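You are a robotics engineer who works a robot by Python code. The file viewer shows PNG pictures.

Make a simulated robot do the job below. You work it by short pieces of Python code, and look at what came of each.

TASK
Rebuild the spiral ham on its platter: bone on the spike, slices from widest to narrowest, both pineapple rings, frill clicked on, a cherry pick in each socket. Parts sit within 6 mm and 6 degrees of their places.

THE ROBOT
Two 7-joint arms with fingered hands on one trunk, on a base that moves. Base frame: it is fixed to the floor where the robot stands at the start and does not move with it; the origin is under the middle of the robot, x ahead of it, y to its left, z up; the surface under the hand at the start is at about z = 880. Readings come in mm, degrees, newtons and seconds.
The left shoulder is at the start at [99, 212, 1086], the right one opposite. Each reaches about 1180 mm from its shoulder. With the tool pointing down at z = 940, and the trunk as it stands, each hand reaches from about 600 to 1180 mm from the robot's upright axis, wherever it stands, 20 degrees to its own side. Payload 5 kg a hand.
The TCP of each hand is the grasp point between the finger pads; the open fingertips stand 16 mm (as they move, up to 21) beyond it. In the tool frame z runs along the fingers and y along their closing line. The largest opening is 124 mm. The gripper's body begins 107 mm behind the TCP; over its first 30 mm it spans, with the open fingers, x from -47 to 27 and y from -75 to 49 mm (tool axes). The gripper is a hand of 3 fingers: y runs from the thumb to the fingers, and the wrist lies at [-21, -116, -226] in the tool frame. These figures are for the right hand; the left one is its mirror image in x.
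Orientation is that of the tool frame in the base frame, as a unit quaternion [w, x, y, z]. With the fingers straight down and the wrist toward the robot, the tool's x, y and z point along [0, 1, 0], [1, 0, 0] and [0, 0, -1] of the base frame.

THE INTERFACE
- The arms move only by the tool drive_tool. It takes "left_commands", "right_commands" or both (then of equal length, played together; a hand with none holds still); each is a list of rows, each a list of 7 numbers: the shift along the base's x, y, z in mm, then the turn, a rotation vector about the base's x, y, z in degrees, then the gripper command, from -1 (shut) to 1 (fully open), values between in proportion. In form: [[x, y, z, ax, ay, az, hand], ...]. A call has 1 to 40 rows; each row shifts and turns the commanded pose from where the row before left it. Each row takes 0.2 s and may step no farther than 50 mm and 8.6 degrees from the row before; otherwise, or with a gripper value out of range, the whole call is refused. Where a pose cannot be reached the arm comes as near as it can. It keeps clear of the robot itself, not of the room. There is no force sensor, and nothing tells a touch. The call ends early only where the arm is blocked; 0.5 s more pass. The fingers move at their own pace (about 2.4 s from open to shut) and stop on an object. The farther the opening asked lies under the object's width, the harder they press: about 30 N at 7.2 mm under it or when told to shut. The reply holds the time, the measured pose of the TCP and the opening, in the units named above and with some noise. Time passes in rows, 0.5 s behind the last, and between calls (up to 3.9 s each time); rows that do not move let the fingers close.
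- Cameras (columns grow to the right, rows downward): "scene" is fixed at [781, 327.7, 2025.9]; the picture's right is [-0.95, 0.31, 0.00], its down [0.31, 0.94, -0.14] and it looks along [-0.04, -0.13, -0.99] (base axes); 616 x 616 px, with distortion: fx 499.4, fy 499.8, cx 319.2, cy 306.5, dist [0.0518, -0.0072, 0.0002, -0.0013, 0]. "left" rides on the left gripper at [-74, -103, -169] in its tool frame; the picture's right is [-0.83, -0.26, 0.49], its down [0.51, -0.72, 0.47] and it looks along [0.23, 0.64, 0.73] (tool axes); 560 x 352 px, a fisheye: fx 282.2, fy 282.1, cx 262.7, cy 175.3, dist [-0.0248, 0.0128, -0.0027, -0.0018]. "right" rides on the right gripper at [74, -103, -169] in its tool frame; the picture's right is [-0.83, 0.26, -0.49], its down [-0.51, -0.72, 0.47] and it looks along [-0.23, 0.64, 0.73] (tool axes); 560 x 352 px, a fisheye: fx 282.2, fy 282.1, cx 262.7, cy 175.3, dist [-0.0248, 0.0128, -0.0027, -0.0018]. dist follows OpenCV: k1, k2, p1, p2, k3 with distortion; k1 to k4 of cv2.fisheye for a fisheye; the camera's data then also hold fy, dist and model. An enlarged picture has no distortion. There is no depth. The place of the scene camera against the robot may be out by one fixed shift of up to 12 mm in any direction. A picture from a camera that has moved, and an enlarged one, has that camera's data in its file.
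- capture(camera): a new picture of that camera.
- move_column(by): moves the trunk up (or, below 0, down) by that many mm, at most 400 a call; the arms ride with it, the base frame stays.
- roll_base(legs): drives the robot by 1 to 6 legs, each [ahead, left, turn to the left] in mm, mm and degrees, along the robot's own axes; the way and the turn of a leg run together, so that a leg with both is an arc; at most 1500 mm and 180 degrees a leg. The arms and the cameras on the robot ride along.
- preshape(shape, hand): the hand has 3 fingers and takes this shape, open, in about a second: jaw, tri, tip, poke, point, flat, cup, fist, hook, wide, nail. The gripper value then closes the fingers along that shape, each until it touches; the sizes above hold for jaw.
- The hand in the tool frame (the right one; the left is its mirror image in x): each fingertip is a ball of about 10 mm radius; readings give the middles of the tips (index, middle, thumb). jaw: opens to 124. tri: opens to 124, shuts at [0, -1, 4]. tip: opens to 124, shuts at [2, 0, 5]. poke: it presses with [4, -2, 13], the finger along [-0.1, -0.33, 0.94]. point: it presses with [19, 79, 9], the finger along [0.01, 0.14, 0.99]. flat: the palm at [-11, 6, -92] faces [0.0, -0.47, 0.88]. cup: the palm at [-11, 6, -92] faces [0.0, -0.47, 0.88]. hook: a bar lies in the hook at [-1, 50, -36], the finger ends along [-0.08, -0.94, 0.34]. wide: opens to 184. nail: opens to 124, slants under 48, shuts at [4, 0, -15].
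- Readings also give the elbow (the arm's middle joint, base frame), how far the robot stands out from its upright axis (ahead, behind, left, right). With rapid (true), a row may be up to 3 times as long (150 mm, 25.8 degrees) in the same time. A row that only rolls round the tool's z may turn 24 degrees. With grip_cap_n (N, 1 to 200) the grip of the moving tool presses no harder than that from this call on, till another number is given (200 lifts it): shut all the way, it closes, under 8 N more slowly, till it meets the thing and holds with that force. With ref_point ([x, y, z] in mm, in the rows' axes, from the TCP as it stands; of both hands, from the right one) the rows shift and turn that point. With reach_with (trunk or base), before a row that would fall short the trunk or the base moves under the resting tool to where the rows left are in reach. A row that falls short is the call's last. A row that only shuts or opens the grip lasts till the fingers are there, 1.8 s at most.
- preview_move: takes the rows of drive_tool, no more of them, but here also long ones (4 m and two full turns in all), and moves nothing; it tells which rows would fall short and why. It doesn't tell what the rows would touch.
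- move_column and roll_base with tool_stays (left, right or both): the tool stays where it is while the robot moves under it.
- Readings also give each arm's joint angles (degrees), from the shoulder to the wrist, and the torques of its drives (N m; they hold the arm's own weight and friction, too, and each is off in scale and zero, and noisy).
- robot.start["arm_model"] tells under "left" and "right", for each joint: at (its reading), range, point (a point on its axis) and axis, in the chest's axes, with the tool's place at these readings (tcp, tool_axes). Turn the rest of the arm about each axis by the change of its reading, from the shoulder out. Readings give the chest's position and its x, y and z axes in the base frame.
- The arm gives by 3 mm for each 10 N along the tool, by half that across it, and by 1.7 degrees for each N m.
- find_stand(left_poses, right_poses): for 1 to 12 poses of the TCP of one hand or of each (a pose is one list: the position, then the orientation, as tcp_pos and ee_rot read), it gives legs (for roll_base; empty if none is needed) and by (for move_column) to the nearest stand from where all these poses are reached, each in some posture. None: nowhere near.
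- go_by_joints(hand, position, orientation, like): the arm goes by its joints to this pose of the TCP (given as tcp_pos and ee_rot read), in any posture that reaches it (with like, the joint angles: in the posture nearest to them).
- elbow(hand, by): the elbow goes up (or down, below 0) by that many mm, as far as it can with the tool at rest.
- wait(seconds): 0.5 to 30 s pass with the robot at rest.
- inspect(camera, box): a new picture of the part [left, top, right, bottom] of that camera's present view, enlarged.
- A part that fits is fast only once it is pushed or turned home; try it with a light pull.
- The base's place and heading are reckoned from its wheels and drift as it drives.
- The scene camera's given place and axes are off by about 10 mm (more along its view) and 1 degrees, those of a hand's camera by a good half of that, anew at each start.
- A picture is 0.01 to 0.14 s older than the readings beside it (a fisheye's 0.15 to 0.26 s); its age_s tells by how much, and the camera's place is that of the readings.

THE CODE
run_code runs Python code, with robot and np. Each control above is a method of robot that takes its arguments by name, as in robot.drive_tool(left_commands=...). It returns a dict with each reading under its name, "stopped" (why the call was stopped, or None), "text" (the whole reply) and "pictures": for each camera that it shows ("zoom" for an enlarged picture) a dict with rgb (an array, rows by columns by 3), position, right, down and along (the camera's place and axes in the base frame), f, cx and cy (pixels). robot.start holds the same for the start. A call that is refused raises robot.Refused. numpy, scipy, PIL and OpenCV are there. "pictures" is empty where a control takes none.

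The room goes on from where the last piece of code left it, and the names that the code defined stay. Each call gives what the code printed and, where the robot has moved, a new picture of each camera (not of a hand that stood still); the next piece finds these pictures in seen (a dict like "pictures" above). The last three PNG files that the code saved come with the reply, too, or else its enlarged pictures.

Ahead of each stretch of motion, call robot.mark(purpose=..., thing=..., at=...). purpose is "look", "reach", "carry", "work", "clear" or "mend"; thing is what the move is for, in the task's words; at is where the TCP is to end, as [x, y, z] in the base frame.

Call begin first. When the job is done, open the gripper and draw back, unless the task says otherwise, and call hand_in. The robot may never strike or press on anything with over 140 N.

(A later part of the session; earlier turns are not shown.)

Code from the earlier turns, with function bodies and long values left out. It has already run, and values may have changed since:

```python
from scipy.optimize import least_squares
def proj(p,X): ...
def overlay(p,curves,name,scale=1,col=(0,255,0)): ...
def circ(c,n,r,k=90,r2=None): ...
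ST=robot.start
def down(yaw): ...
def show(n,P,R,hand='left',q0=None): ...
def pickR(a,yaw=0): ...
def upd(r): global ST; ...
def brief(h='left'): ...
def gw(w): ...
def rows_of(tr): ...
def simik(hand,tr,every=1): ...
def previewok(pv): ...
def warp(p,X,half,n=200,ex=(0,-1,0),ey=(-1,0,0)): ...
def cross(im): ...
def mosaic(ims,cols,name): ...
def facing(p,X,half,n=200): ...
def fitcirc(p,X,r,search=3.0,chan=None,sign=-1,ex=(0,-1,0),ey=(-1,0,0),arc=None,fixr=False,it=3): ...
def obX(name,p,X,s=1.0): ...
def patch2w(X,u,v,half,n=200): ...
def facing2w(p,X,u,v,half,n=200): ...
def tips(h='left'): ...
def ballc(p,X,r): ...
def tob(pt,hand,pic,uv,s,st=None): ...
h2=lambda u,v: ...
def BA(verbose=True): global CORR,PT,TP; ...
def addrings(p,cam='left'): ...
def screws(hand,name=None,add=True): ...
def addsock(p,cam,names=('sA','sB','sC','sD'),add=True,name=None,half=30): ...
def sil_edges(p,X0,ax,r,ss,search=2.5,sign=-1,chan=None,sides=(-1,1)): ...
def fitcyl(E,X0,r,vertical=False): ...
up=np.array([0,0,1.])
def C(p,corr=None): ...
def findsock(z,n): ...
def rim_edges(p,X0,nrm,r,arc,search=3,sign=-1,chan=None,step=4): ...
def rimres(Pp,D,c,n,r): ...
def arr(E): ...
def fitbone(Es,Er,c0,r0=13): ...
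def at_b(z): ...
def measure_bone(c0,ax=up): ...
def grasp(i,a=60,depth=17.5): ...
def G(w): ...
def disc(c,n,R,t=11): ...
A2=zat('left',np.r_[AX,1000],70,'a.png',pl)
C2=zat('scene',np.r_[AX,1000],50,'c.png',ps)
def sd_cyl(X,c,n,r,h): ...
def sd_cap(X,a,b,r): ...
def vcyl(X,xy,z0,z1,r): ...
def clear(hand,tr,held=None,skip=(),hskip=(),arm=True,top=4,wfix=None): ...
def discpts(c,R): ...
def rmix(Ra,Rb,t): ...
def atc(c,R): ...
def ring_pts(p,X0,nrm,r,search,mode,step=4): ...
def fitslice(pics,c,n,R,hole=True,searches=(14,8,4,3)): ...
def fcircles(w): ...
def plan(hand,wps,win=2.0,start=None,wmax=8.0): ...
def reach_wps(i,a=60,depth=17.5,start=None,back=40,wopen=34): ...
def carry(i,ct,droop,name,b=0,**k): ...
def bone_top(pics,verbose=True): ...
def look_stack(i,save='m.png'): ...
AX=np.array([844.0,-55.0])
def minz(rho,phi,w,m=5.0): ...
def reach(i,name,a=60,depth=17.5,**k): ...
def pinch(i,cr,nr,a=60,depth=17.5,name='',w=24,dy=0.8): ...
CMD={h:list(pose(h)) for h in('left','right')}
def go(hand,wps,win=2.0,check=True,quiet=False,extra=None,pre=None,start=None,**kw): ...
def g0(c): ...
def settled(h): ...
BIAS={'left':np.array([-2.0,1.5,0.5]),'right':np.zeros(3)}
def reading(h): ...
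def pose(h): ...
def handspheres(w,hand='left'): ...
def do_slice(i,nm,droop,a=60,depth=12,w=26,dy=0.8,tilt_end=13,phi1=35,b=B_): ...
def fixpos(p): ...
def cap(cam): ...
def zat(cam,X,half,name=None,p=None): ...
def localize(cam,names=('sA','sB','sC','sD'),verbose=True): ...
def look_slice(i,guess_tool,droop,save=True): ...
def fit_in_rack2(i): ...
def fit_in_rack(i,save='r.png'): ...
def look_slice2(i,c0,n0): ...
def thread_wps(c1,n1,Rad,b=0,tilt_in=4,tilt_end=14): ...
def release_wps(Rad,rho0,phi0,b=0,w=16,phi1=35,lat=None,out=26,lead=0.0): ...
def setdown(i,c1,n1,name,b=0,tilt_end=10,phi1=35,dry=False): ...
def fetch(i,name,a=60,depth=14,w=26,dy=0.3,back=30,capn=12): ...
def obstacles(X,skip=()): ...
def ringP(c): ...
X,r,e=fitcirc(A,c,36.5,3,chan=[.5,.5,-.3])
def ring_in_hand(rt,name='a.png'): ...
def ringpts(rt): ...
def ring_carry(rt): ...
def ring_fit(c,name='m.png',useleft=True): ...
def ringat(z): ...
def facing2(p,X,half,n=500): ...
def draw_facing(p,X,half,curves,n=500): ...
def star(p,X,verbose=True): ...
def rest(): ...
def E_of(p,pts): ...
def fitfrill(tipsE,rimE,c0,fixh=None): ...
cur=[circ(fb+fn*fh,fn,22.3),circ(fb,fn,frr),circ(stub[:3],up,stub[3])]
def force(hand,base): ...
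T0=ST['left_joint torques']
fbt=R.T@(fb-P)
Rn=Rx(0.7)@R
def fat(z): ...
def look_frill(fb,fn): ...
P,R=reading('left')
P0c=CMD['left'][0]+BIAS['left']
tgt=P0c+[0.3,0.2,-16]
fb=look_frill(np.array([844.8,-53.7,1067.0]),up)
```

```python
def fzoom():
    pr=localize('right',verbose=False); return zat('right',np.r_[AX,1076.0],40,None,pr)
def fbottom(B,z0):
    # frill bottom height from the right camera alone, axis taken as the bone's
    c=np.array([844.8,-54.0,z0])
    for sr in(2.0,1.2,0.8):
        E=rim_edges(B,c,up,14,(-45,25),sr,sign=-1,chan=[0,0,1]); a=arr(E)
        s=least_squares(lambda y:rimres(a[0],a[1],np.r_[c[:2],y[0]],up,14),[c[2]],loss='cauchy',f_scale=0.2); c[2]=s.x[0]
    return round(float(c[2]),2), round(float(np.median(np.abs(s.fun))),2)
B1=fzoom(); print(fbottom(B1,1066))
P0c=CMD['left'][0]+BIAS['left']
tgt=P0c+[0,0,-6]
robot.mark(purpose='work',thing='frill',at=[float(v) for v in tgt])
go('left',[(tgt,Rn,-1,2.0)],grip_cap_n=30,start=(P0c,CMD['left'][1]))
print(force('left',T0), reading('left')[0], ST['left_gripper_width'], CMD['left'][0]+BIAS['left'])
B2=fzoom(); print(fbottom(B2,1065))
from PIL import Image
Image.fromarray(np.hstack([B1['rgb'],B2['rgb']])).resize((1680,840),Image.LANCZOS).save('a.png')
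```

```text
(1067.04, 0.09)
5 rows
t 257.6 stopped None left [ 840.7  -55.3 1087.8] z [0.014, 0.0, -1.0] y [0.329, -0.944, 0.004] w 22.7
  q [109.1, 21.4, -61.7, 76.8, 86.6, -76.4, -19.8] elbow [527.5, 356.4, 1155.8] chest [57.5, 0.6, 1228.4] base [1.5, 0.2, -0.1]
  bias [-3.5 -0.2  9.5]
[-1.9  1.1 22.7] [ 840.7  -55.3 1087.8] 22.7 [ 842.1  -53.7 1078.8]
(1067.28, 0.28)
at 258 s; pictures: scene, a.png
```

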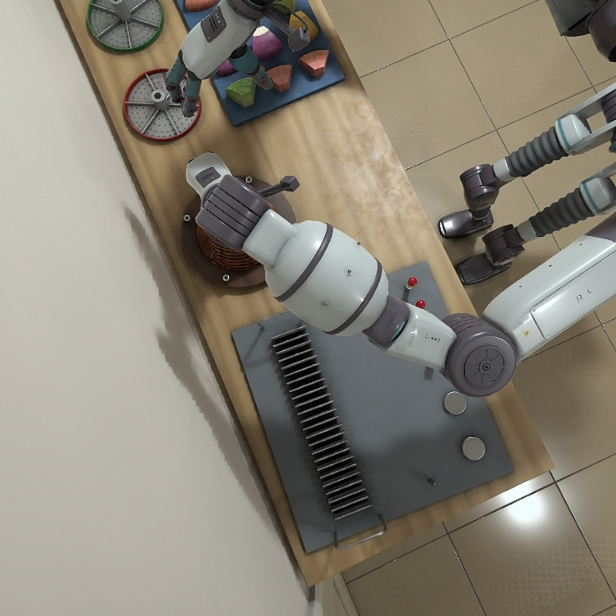

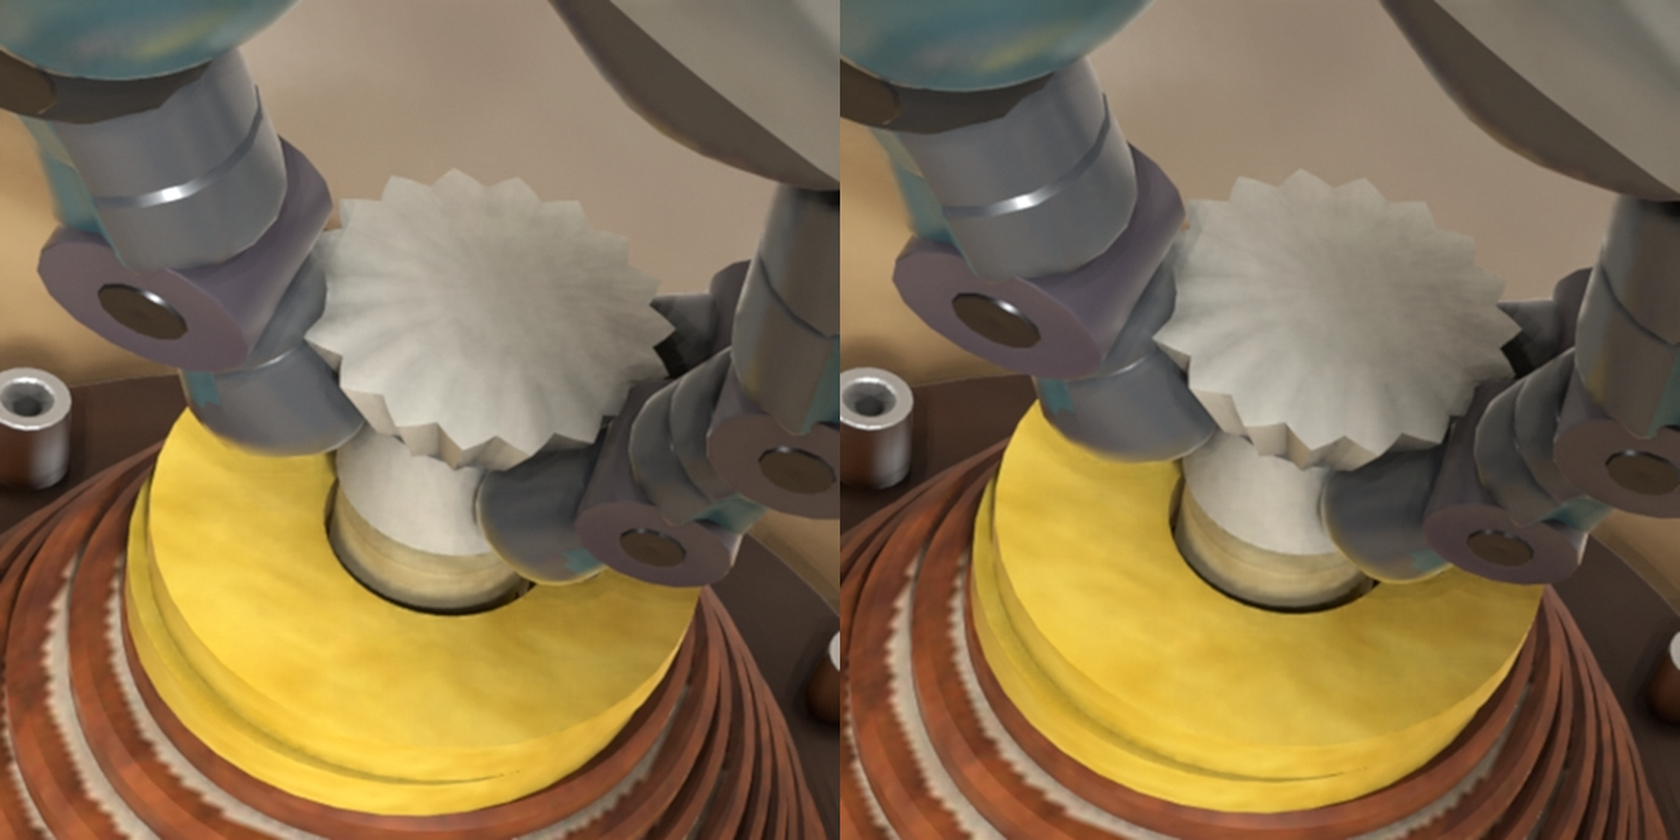

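```python
P0c=CMD['left'][0]+BIAS['left']
tgt=P0c+[0,0,13]
robot.mark(purpose='work',thing='frill',at=[float(v) for v in tgt])
go('left',[(tgt,Rn,-1,3.0)],grip_cap_n=18,start=(P0c,CMD['left'][1]))
print(force('left',T0), reading('left')[0], ST['left_gripper_width'], CMD['left'][0]+BIAS['left'])
B3=fzoom(); print(fbottom(B3,1067.5))
Image.fromarray(np.hstack([B2['rgb'],B3['rgb']])).resize((1680,840),Image.LANCZOS).save('a.png')
```

```text
7 rows
t 259.1 stopped None left [ 841.8  -54.3 1091. ] z [0.005, 0.007, -1.0] y [0.329, -0.944, -0.005] w 21.8
  q [109.4, 21.1, -61.5, 76.5, 86.8, -77.1, -19.7] elbow [530.5, 356.7, 1159.4] chest [58.0, -0.3, 1228.2] base [1.5, 0.2, -0.1]
  bias [-2.4  0.7 -0.3]
[-2.2 -0.7 -0.1] [ 841.2  -55.9 1089.1] 21.8 [ 842.1  -53.7 1091.8]
(1069.02, 0.35)
at 259 s; pictures: scene, a.png
```

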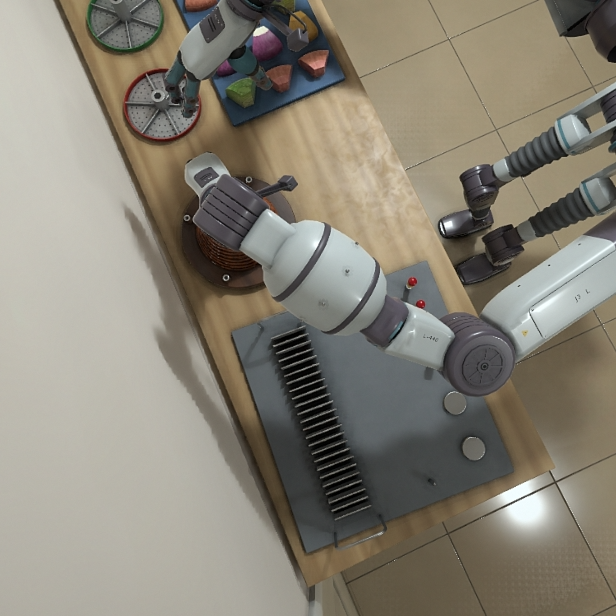

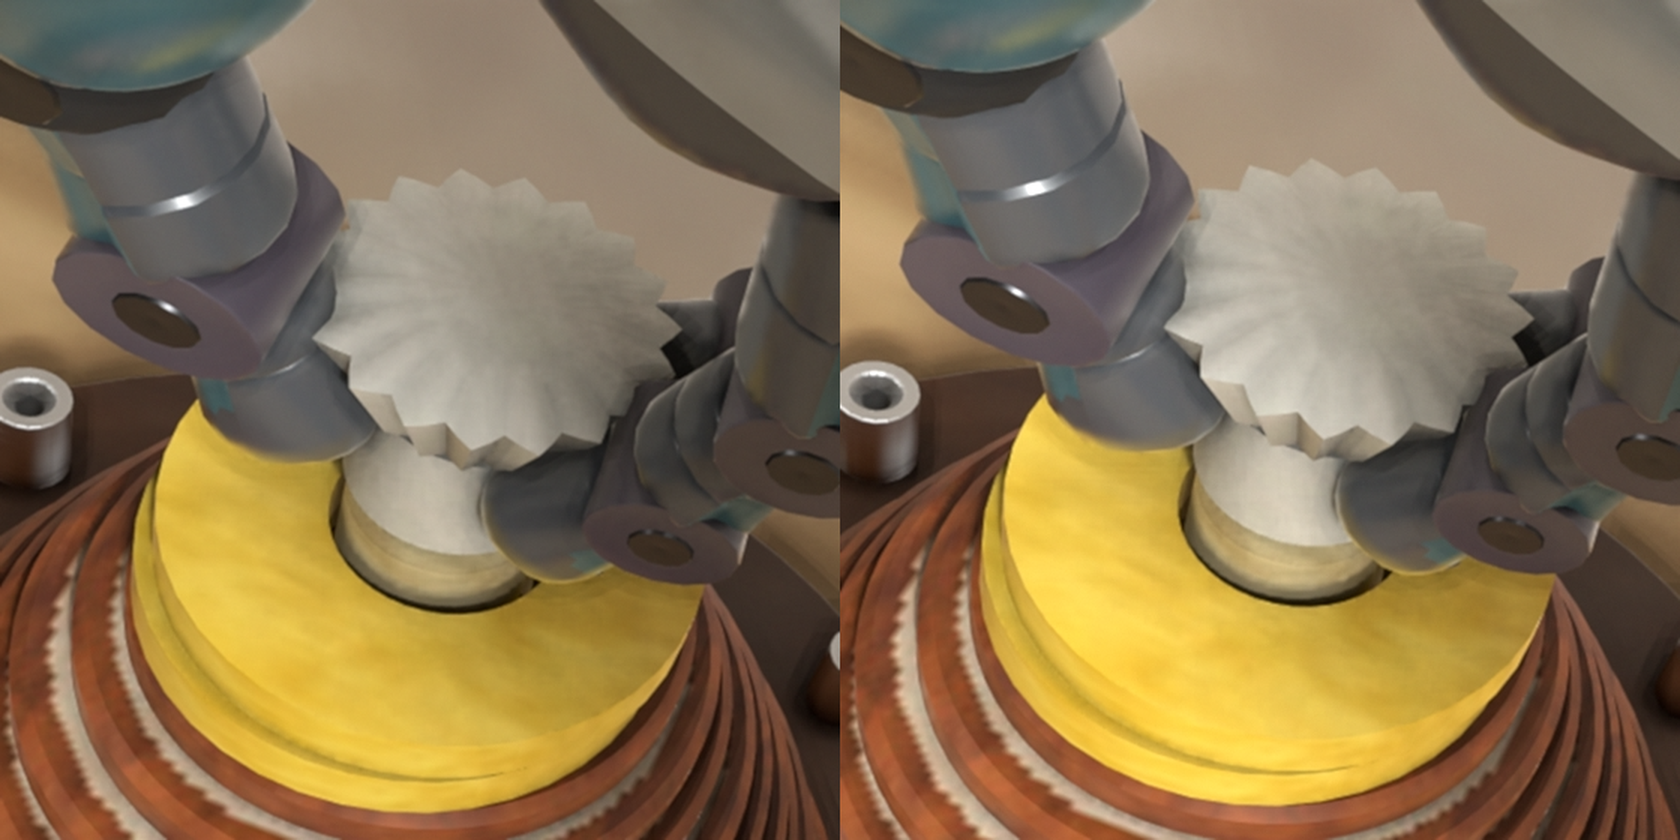

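```python
P0c=CMD['left'][0]+BIAS['left']
tgt=P0c+[0,0,3.5]
robot.mark(purpose='work',thing='frill',at=[float(v) for v in tgt])
go('left',[(tgt,Rn,-1,3.0)],start=(P0c,CMD['left'][1]),win=1.0)
print(force('left',T0), reading('left')[0], ST['left_gripper_width'], CMD['left'][0]+BIAS['left'])
B4=fzoom(); print(fbottom(B4,1068.5))
Image.fromarray(np.hstack([B3['rgb'],B4['rgb']])).resize((1680,840),Image.LANCZOS).save('a.png')
```

```text
3 rows
t 260.2 stopped None left [ 841.4  -54.  1095. ] z [0.003, 0.009, -1.0] y [0.331, -0.944, -0.007] w 22.4
  q [109.6, 21.1, -61.4, 76.5, 86.8, -77.4, -19.5] elbow [529.6, 353.5, 1163.4] chest [58.4, -0.3, 1228.3] base [1.5, 0.2, -0.1]
  bias [-2.8  1.1  0.2]
[0.2 0.7 0.5] [ 839.8  -54.7 1094.3] 22.4 [ 842.1  -53.7 1095.3]
(1072.18, 0.06)
at 260 s; pictures: scene, left, a.png
```

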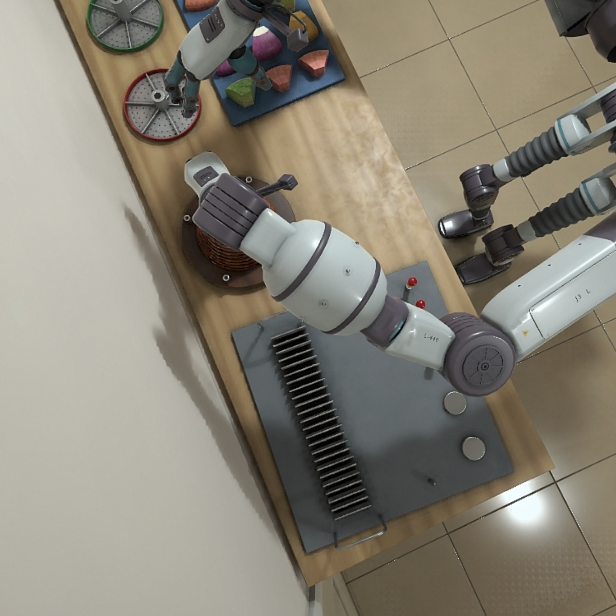

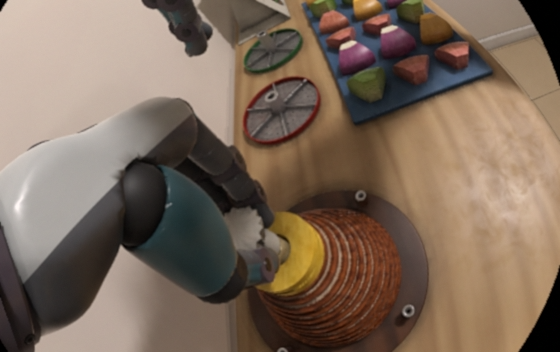

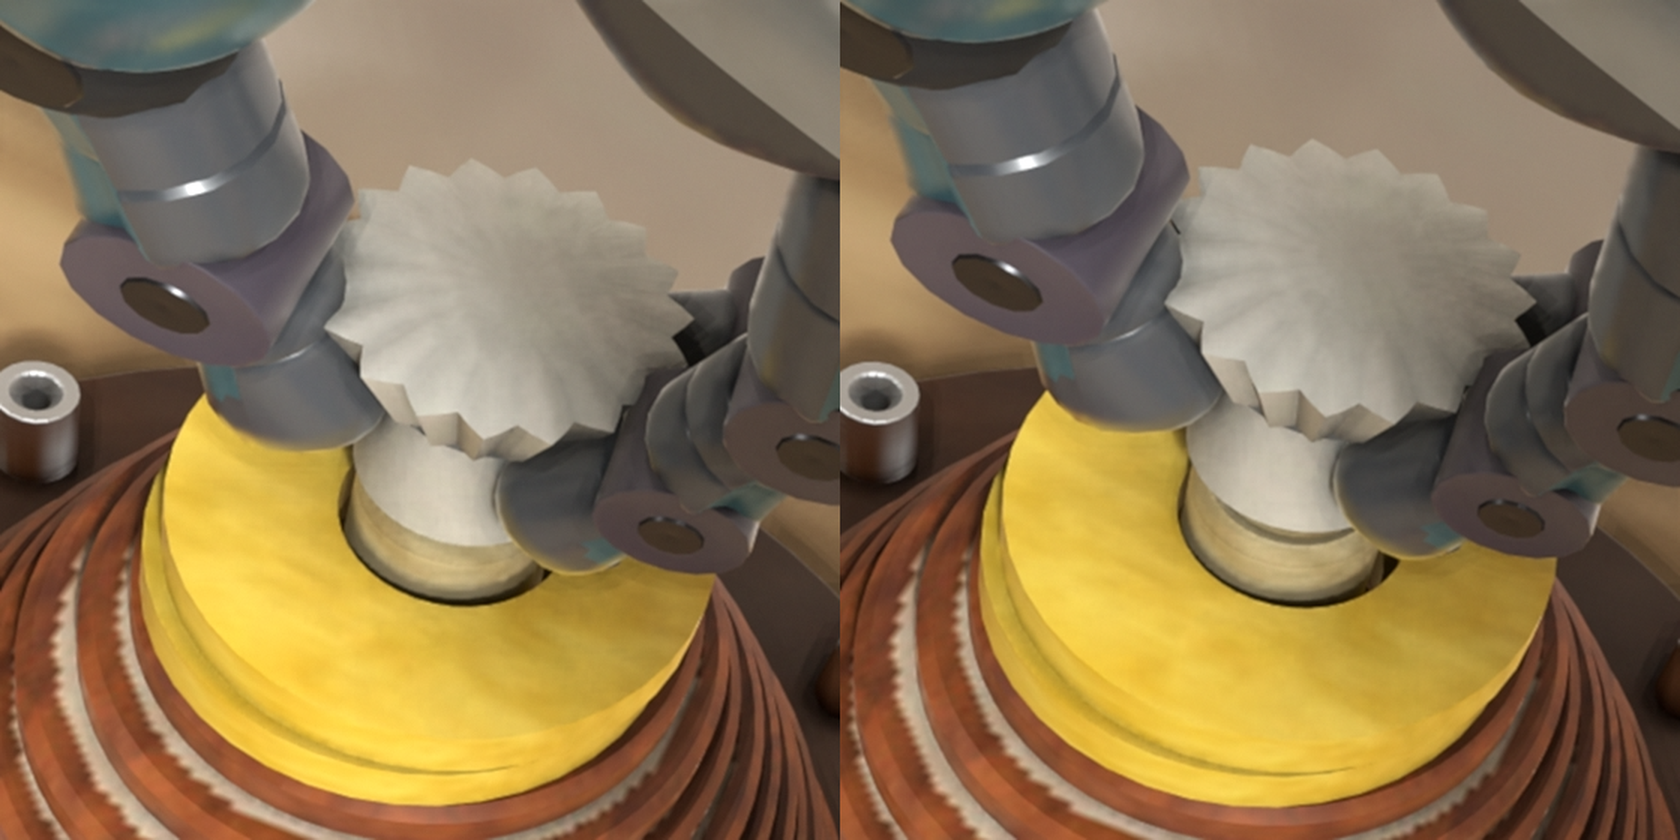

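```python
pr=localize('right',verbose=False); pl=localize('left',verbose=False)
B=zat('right',np.r_[AX,1068.0],22,None,pr); A=zat('left',np.r_[AX,1068.0],25,None,pl)
overlay(B,[],'a.png',2); overlay(A,[],'b.png',2)
import os,glob,time
fs=sorted(glob.glob('*.png'),key=os.path.getmtime); print(fs[-40:])
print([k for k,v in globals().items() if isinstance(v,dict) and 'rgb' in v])
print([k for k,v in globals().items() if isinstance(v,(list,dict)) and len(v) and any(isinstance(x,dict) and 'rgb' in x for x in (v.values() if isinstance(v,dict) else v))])
```

```text
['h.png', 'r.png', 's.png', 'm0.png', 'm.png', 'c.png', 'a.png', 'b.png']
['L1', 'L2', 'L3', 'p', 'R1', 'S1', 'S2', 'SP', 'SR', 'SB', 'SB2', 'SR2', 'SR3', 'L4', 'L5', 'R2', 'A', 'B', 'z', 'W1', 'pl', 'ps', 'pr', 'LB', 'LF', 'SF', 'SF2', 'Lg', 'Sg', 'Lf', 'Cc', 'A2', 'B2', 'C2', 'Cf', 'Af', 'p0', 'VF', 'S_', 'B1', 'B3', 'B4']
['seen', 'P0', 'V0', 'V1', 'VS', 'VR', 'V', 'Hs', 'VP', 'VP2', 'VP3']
at 260 s; pictures: a.png, b.png
```

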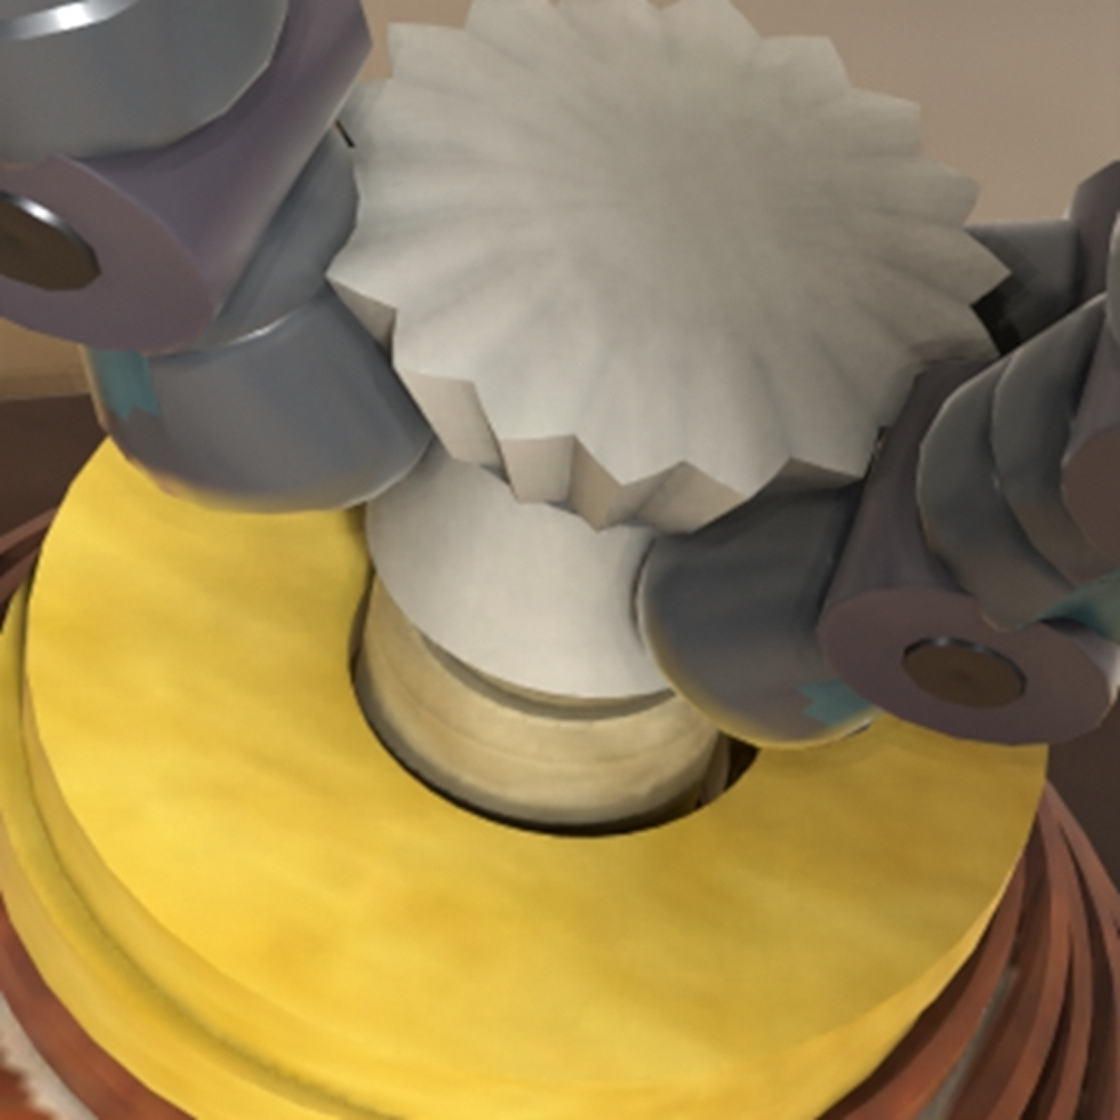

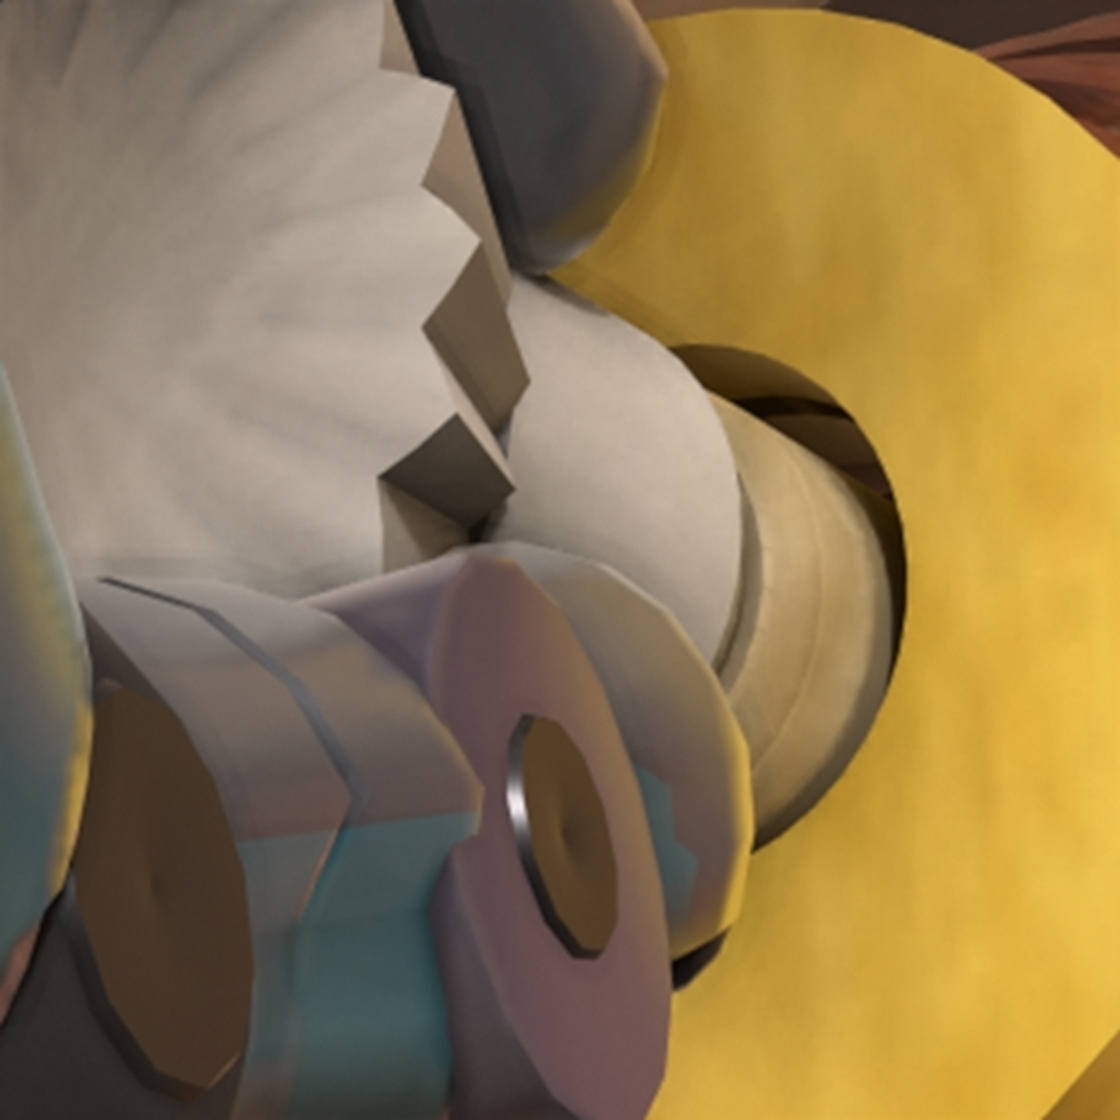

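```python
ims=[]
for k in ['A2','B2','C2','Cf','Af','W1','R2','R1','z','Cc','Lf','Lg']:
    p=globals()[k]; print(k,p['rgb'].shape,np.round(p['position']),round(p['f']))
    im=Image.fromarray(p['rgb']); im.thumbnail((400,400)); c=Image.new('RGB',(400,400)); c.paste(im,(0,0)); ims.append(np.array(c))
Image.fromarray(np.vstack([np.hstack(ims[i*4:i*4+4]) for i in range(3)])).save('m.png')
```

```text
A2 (560, 560, 3) [ 593.  443. 1194.] 931
B2 (560, 560, 3) [ 672. -120. 1358.] 1511
C2 (616, 616, 3) [ 781.  328. 2026.] 3090
Cf (616, 616, 3) [ 781.  328. 2026.] 3077
Af (560, 560, 3) [ 615.  440. 1159.] 960
W1 (616, 616, 3) [ 781.  328. 2026.] 1720
R2 (560, 560, 3) [ 673. -122. 1358.] 674
R1 (560, 560, 3) [ 673. -122. 1358.] 590
z (560, 560, 3) [ 394.  506. 1121.] 835
Cc (616, 616, 3) [ 781.  328. 2026.] 3438
Lf (560, 560, 3) [ 499.  556. 1197.] 920
Lg (560, 560, 3) [ 499.  556. 1197.] 608
at 260 s; pictures: m.png
```

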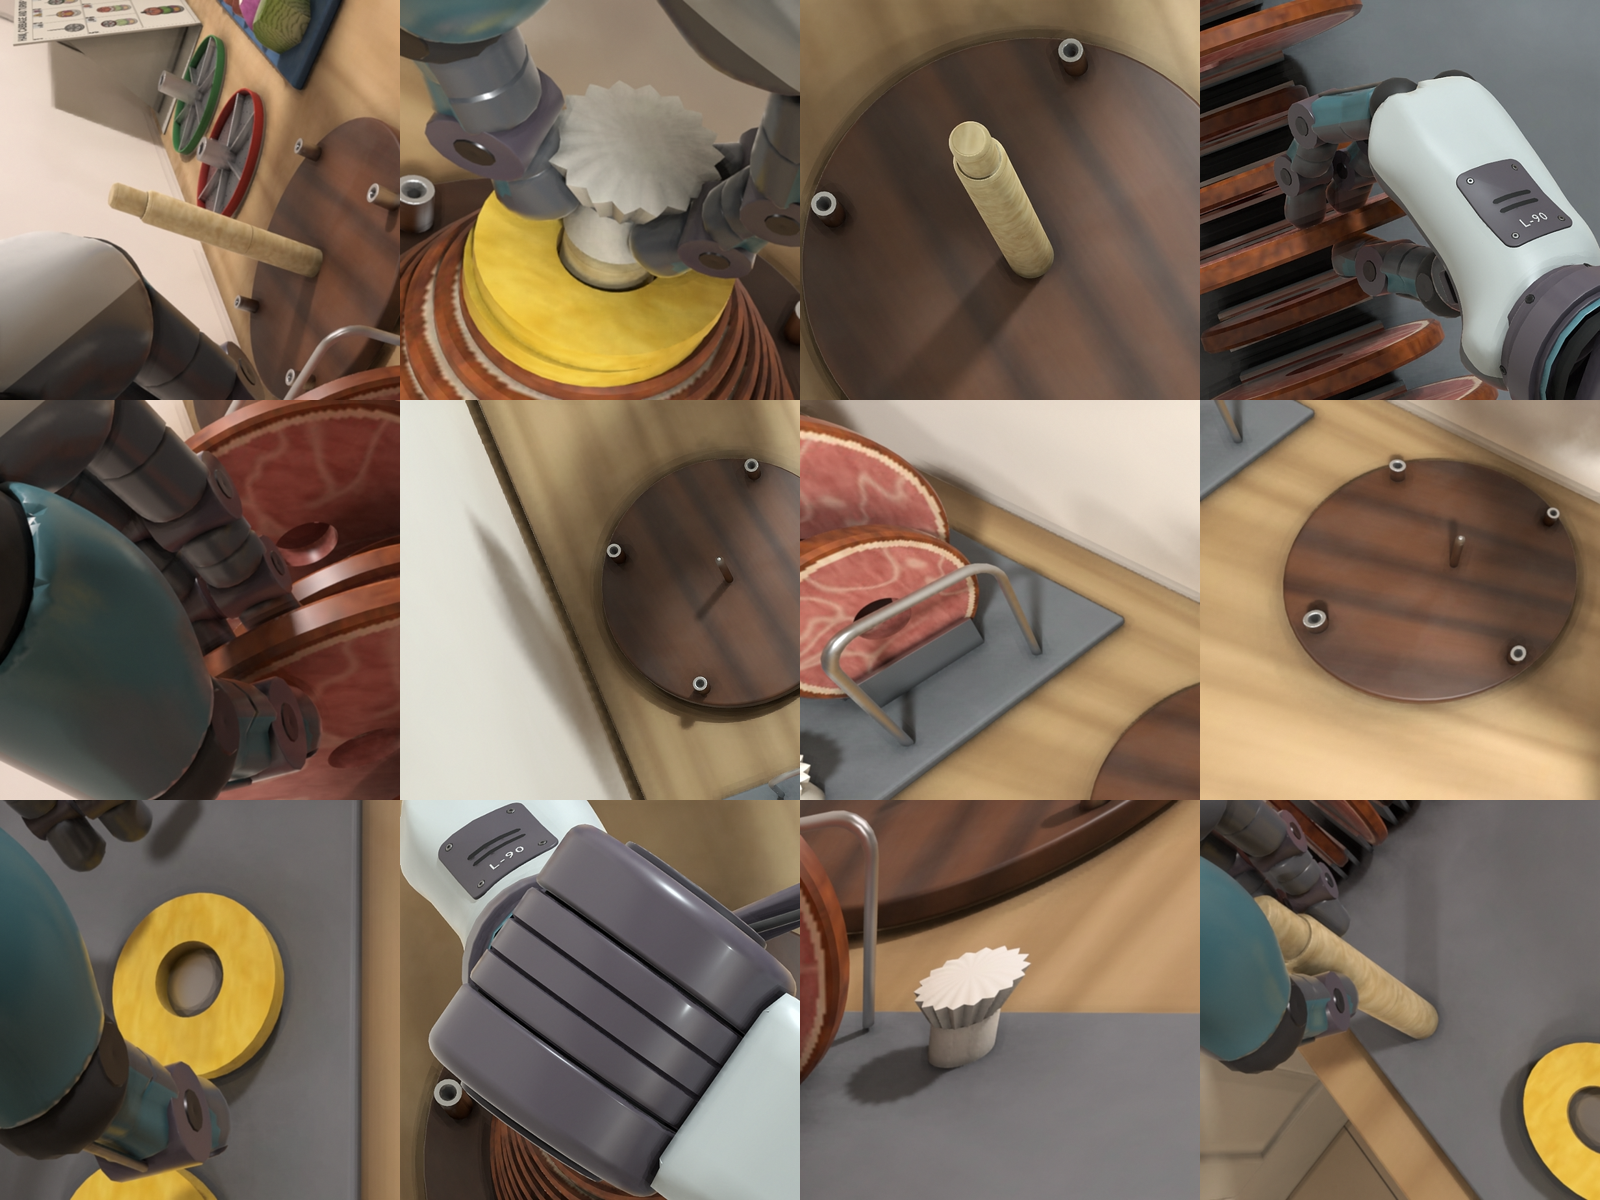

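```python
def crop(p,X,h,n):
    uv=proj(C(p),np.array([X]))[0]; x,y=int(uv[0]),int(uv[1])
    return np.array(Image.fromarray(p['rgb']).crop((x-h,y-h,x+h,y+h)).resize((n,n),Image.BICUBIC))
Image.fromarray(np.hstack([crop(A2,np.r_[AX,1072],55,800),crop(C2,np.r_[AX,1072],60,800)])).save('m.png')
for r in (12,12.5,13):
  c=np.array([844.5,-54.3,1067.5])
  for sr in(1.2,0.8,0.6):
    E=rim_edges(B,c,up,r,(-35,30),sr,sign=1)+rim_edges(A,c,up,r,(-20,35),sr,sign=1); a=arr(E)
    s=least_squares(lambda y:np.r_[rimres(a[0],a[1],y,up,r),0.3*(y[:2]-[844.5,-54.3])],c,loss='cauchy',f_scale=0.2); c=s.x
  print(r,c,np.median(np.abs(s.fun)))
cur=[circ(c,up,r)]
f2=np.array([844.5,-54.3,1072.0])
for sr in(1.2,0.8,0.6):
    E=rim_edges(B,f2,up,14,(-55,20),sr,sign=-1,chan=[0,0,1])+rim_edges(A,f2,up,14,(-20,65),sr,sign=-1,chan=[0,0,1]); a=arr(E)
    s=least_squares(lambda y:np.r_[rimres(a[0],a[1],y,up,14)],f2,loss='cauchy',f_scale=0.2); f2=s.x
print(f2); cur.append(circ(f2,up,14))
overlay(B,cur,'a.png',2); overlay(A,cur,'b.png',2)
```

```text
Traceback (most recent call last):
  File "code103", line 4, in <module>
    Image.fromarray(np.hstack([crop(A2,np.r_[AX,1072],55,800),crop(C2,np.r_[AX,1072],60,800)])).save('m.png')
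                               ~~~~^^^^^^^^^^^^^^^^^^^^^^^^^^
  File "code103", line 2, in crop
    uv=proj(C(p),np.array([X]))[0]; x,y=int(uv[0]),int(uv[1])
                                            ~~^^^
IndexError: invalid index to scalar variable.
at 260 s; pictures: none, as the robot has not moved
```

```python
def crop(p,X,h,n):
    uv=np.ravel(proj(C(p),np.array(X))); x,y=int(uv[0]),int(uv[1])
    return np.array(Image.fromarray(p['rgb']).crop((x-h,y-h,x+h,y+h)).resize((n,n),Image.BICUBIC))
Image.fromarray(np.hstack([crop(A2,np.r_[AX,1072],55,800),crop(C2,np.r_[AX,1072],60,800)])).save('m.png')
for r in (12,12.5,13):
  c=np.array([844.5,-54.3,1067.5])
  for sr in(1.2,0.8,0.6):
    E=rim_edges(B,c,up,r,(-35,30),sr,sign=1)+rim_edges(A,c,up,r,(-20,35),sr,sign=1); a=arr(E)
    s=least_squares(lambda y:np.r_[rimres(a[0],a[1],y,up,r),0.3*(y[:2]-[844.5,-54.3])],c,loss='cauchy',f_scale=0.2); c=s.x
  print(r,c,np.median(np.abs(s.fun)))
cur=[circ(c,up,r)]
f2=np.array([844.5,-54.3,1072.0])
for sr in(1.2,0.8,0.6):
    E=rim_edges(B,f2,up,14,(-55,20),sr,sign=-1,chan=[0,0,1])+rim_edges(A,f2,up,14,(-20,65),sr,sign=-1,chan=[0,0,1]); a=arr(E)
    s=least_squares(lambda y:np.r_[rimres(a[0],a[1],y,up,14)],f2,loss='cauchy',f_scale=0.2); f2=s.x
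print(f2); cur.append(circ(f2,up,14))
overlay(B,cur,'a.png',2); overlay(A,cur,'b.png',2)
```

```text
12 [ 846.3  -54.1 1063.3] 0.07274863750667847
12.5 [ 844.5  -54.8 1067.3] 0.1420736601432658
13 [ 846.4  -54.2 1064.9] 0.09032018905117938
[ 846.4  -53.6 1069.6]
at 260 s; pictures: m.png, a.png, b.png
```

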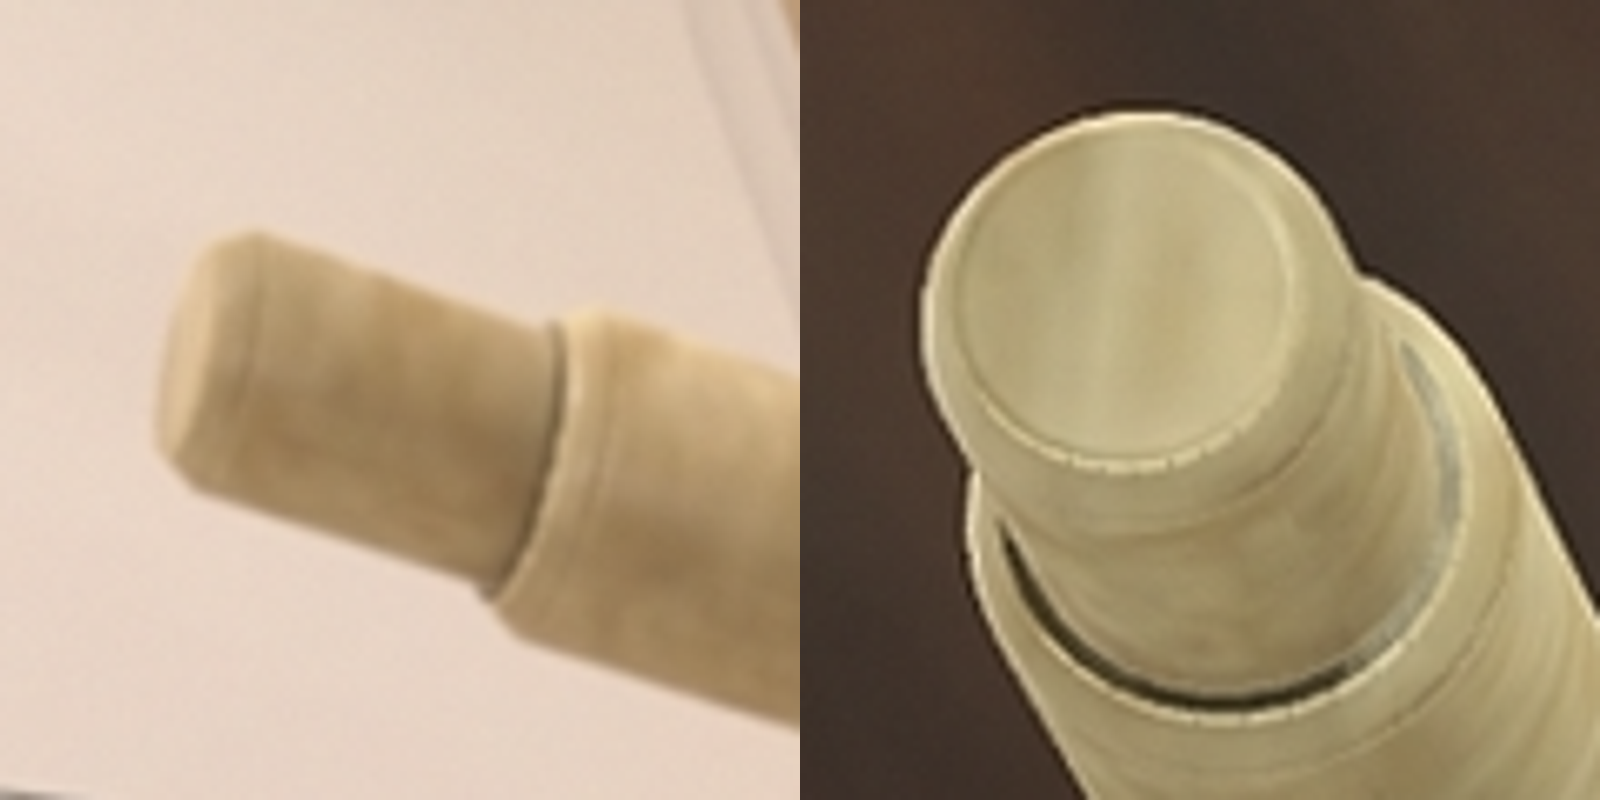

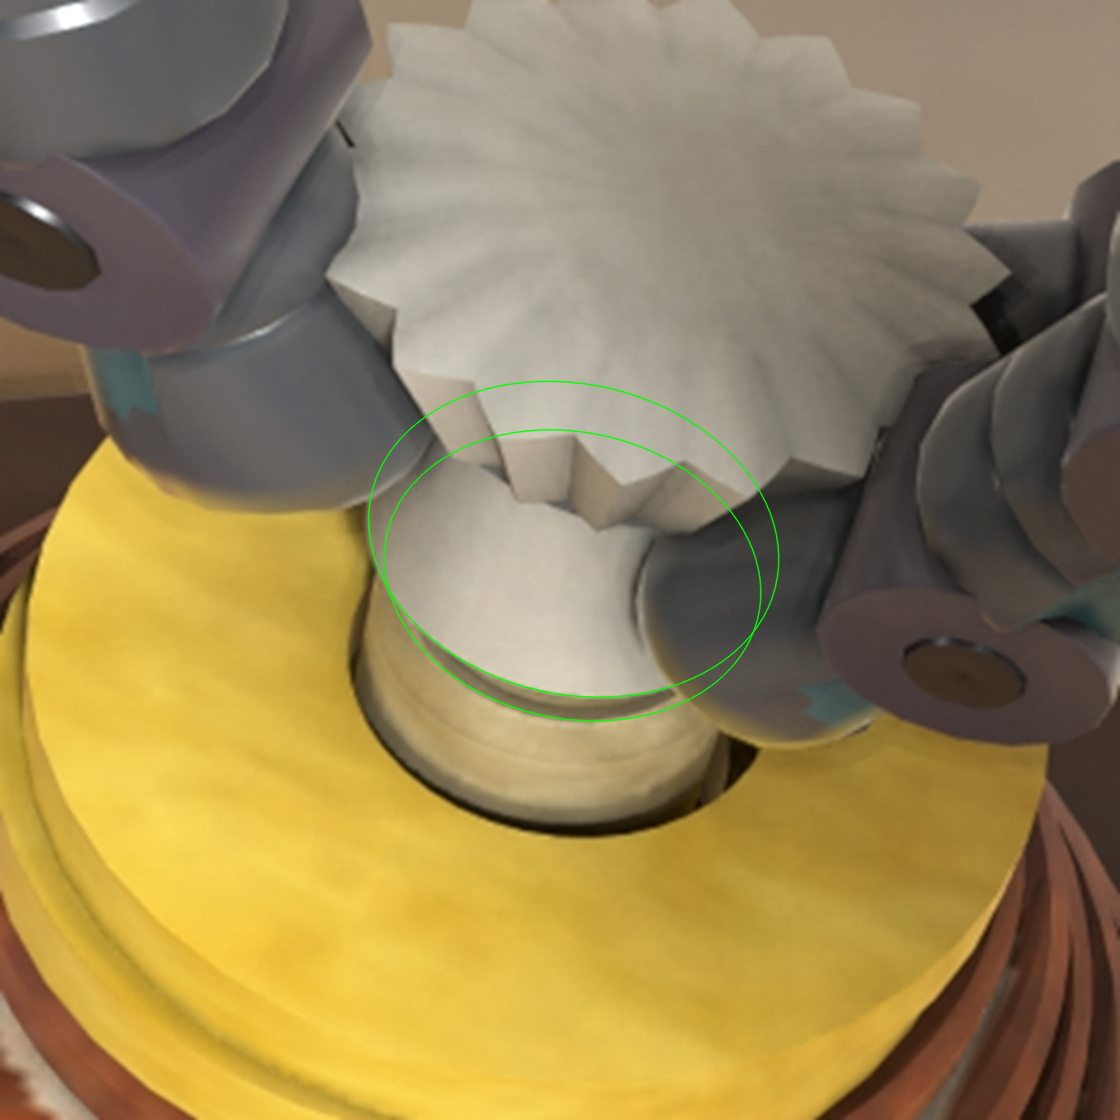

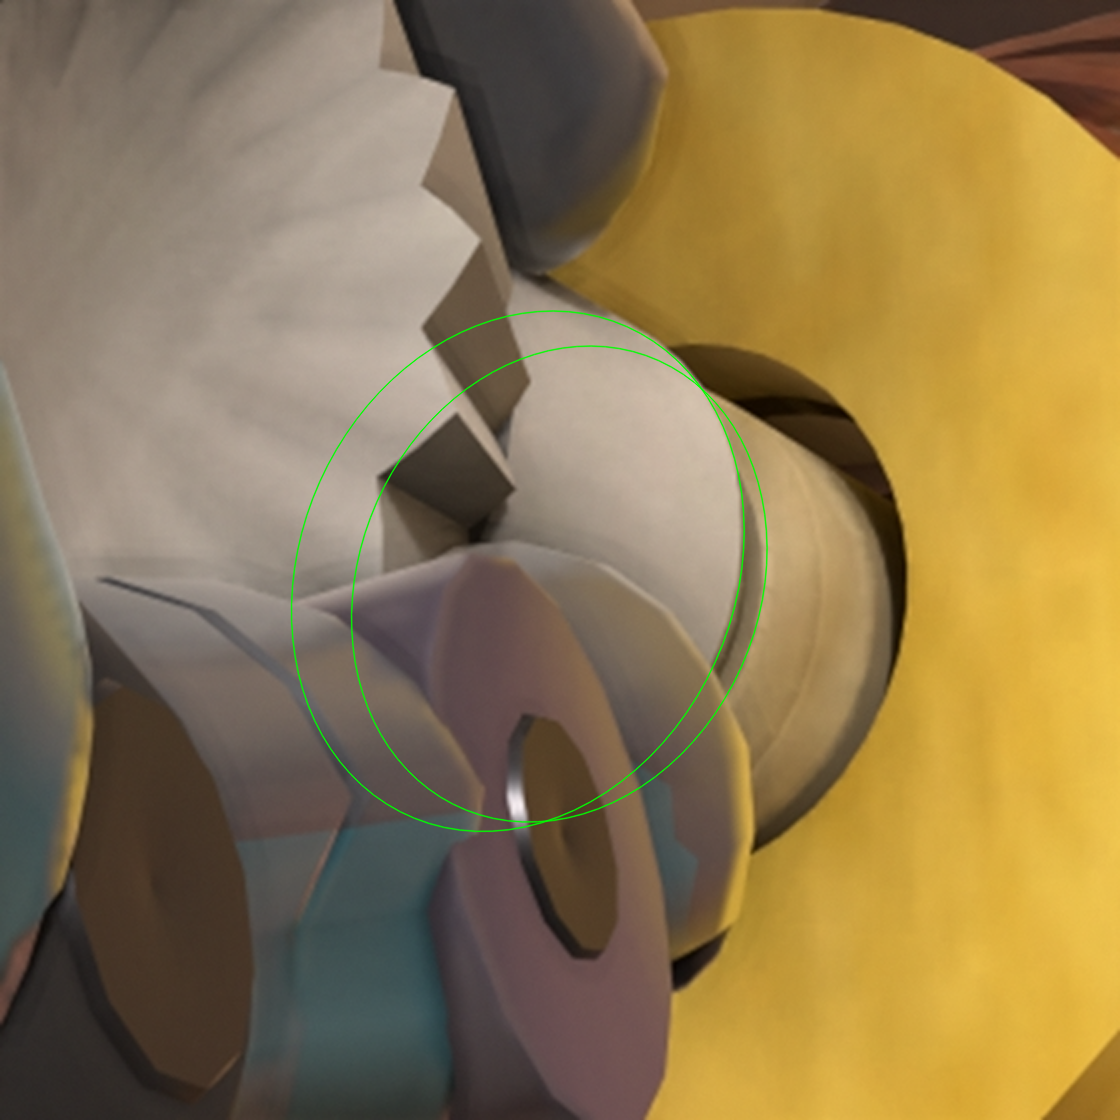

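```python
import cv2
def rect(p,n=700,half=35):
    """resample a right-camera zoom into one fixed virtual view"""
    q=C(p); d=np.r_[AX,1078.0]-np.array([672.5,-121,1358.0]); L=np.linalg.norm(d); d/=L; rt=np.cross(d,up); rt/=np.linalg.norm(rt); dn=np.cross(d,rt)
    u=(np.arange(n)-n/2)/n*2*half; U,Vv=np.meshgrid(u,u); X=np.r_[AX,1078.0]+U[...,None]*rt+Vv[...,None]*dn
    uv=proj(q,X.reshape(-1,3)).reshape(n,n,2).astype(np.float32)
    return cv2.remap(p['rgb'],uv[...,0],uv[...,1],cv2.INTER_CUBIC)
def shift(a,b,box,s=45):
    x0,y0,x1,y1=box; ga=cv2.cvtColor(a,cv2.COLOR_RGB2GRAY).astype(np.float32); gb=cv2.cvtColor(b,cv2.COLOR_RGB2GRAY).astype(np.float32)
    f=lambda g:cv2.GaussianBlur(g,(0,0),1.2)-cv2.GaussianBlur(g,(0,0),6)
    m=cv2.matchTemplate(f(gb)[y0-s:y1+s,x0-s:x1+s],f(ga)[y0:y1,x0:x1],cv2.TM_CCOEFF_NORMED); j,i=np.unravel_index(m.argmax(),m.shape)
    sub=lambda l,c,r:0.5*(l-r)/(l-2*c+r)
    j=min(max(j,1),2*s-1); i=min(max(i,1),2*s-1)
    return np.array([i-s+sub(*m[j,i-1:i+2]),j-s+sub(*m[j-1:j+2,i])]),m.max()
Rs_=[rect(b) for b in (B1,B2,B3,B4)]
Image.fromarray(np.vstack([np.hstack(Rs_[:2]),np.hstack(Rs_[2:])])).save('m.png')
```

```text
at 260 s; pictures: m.png
```

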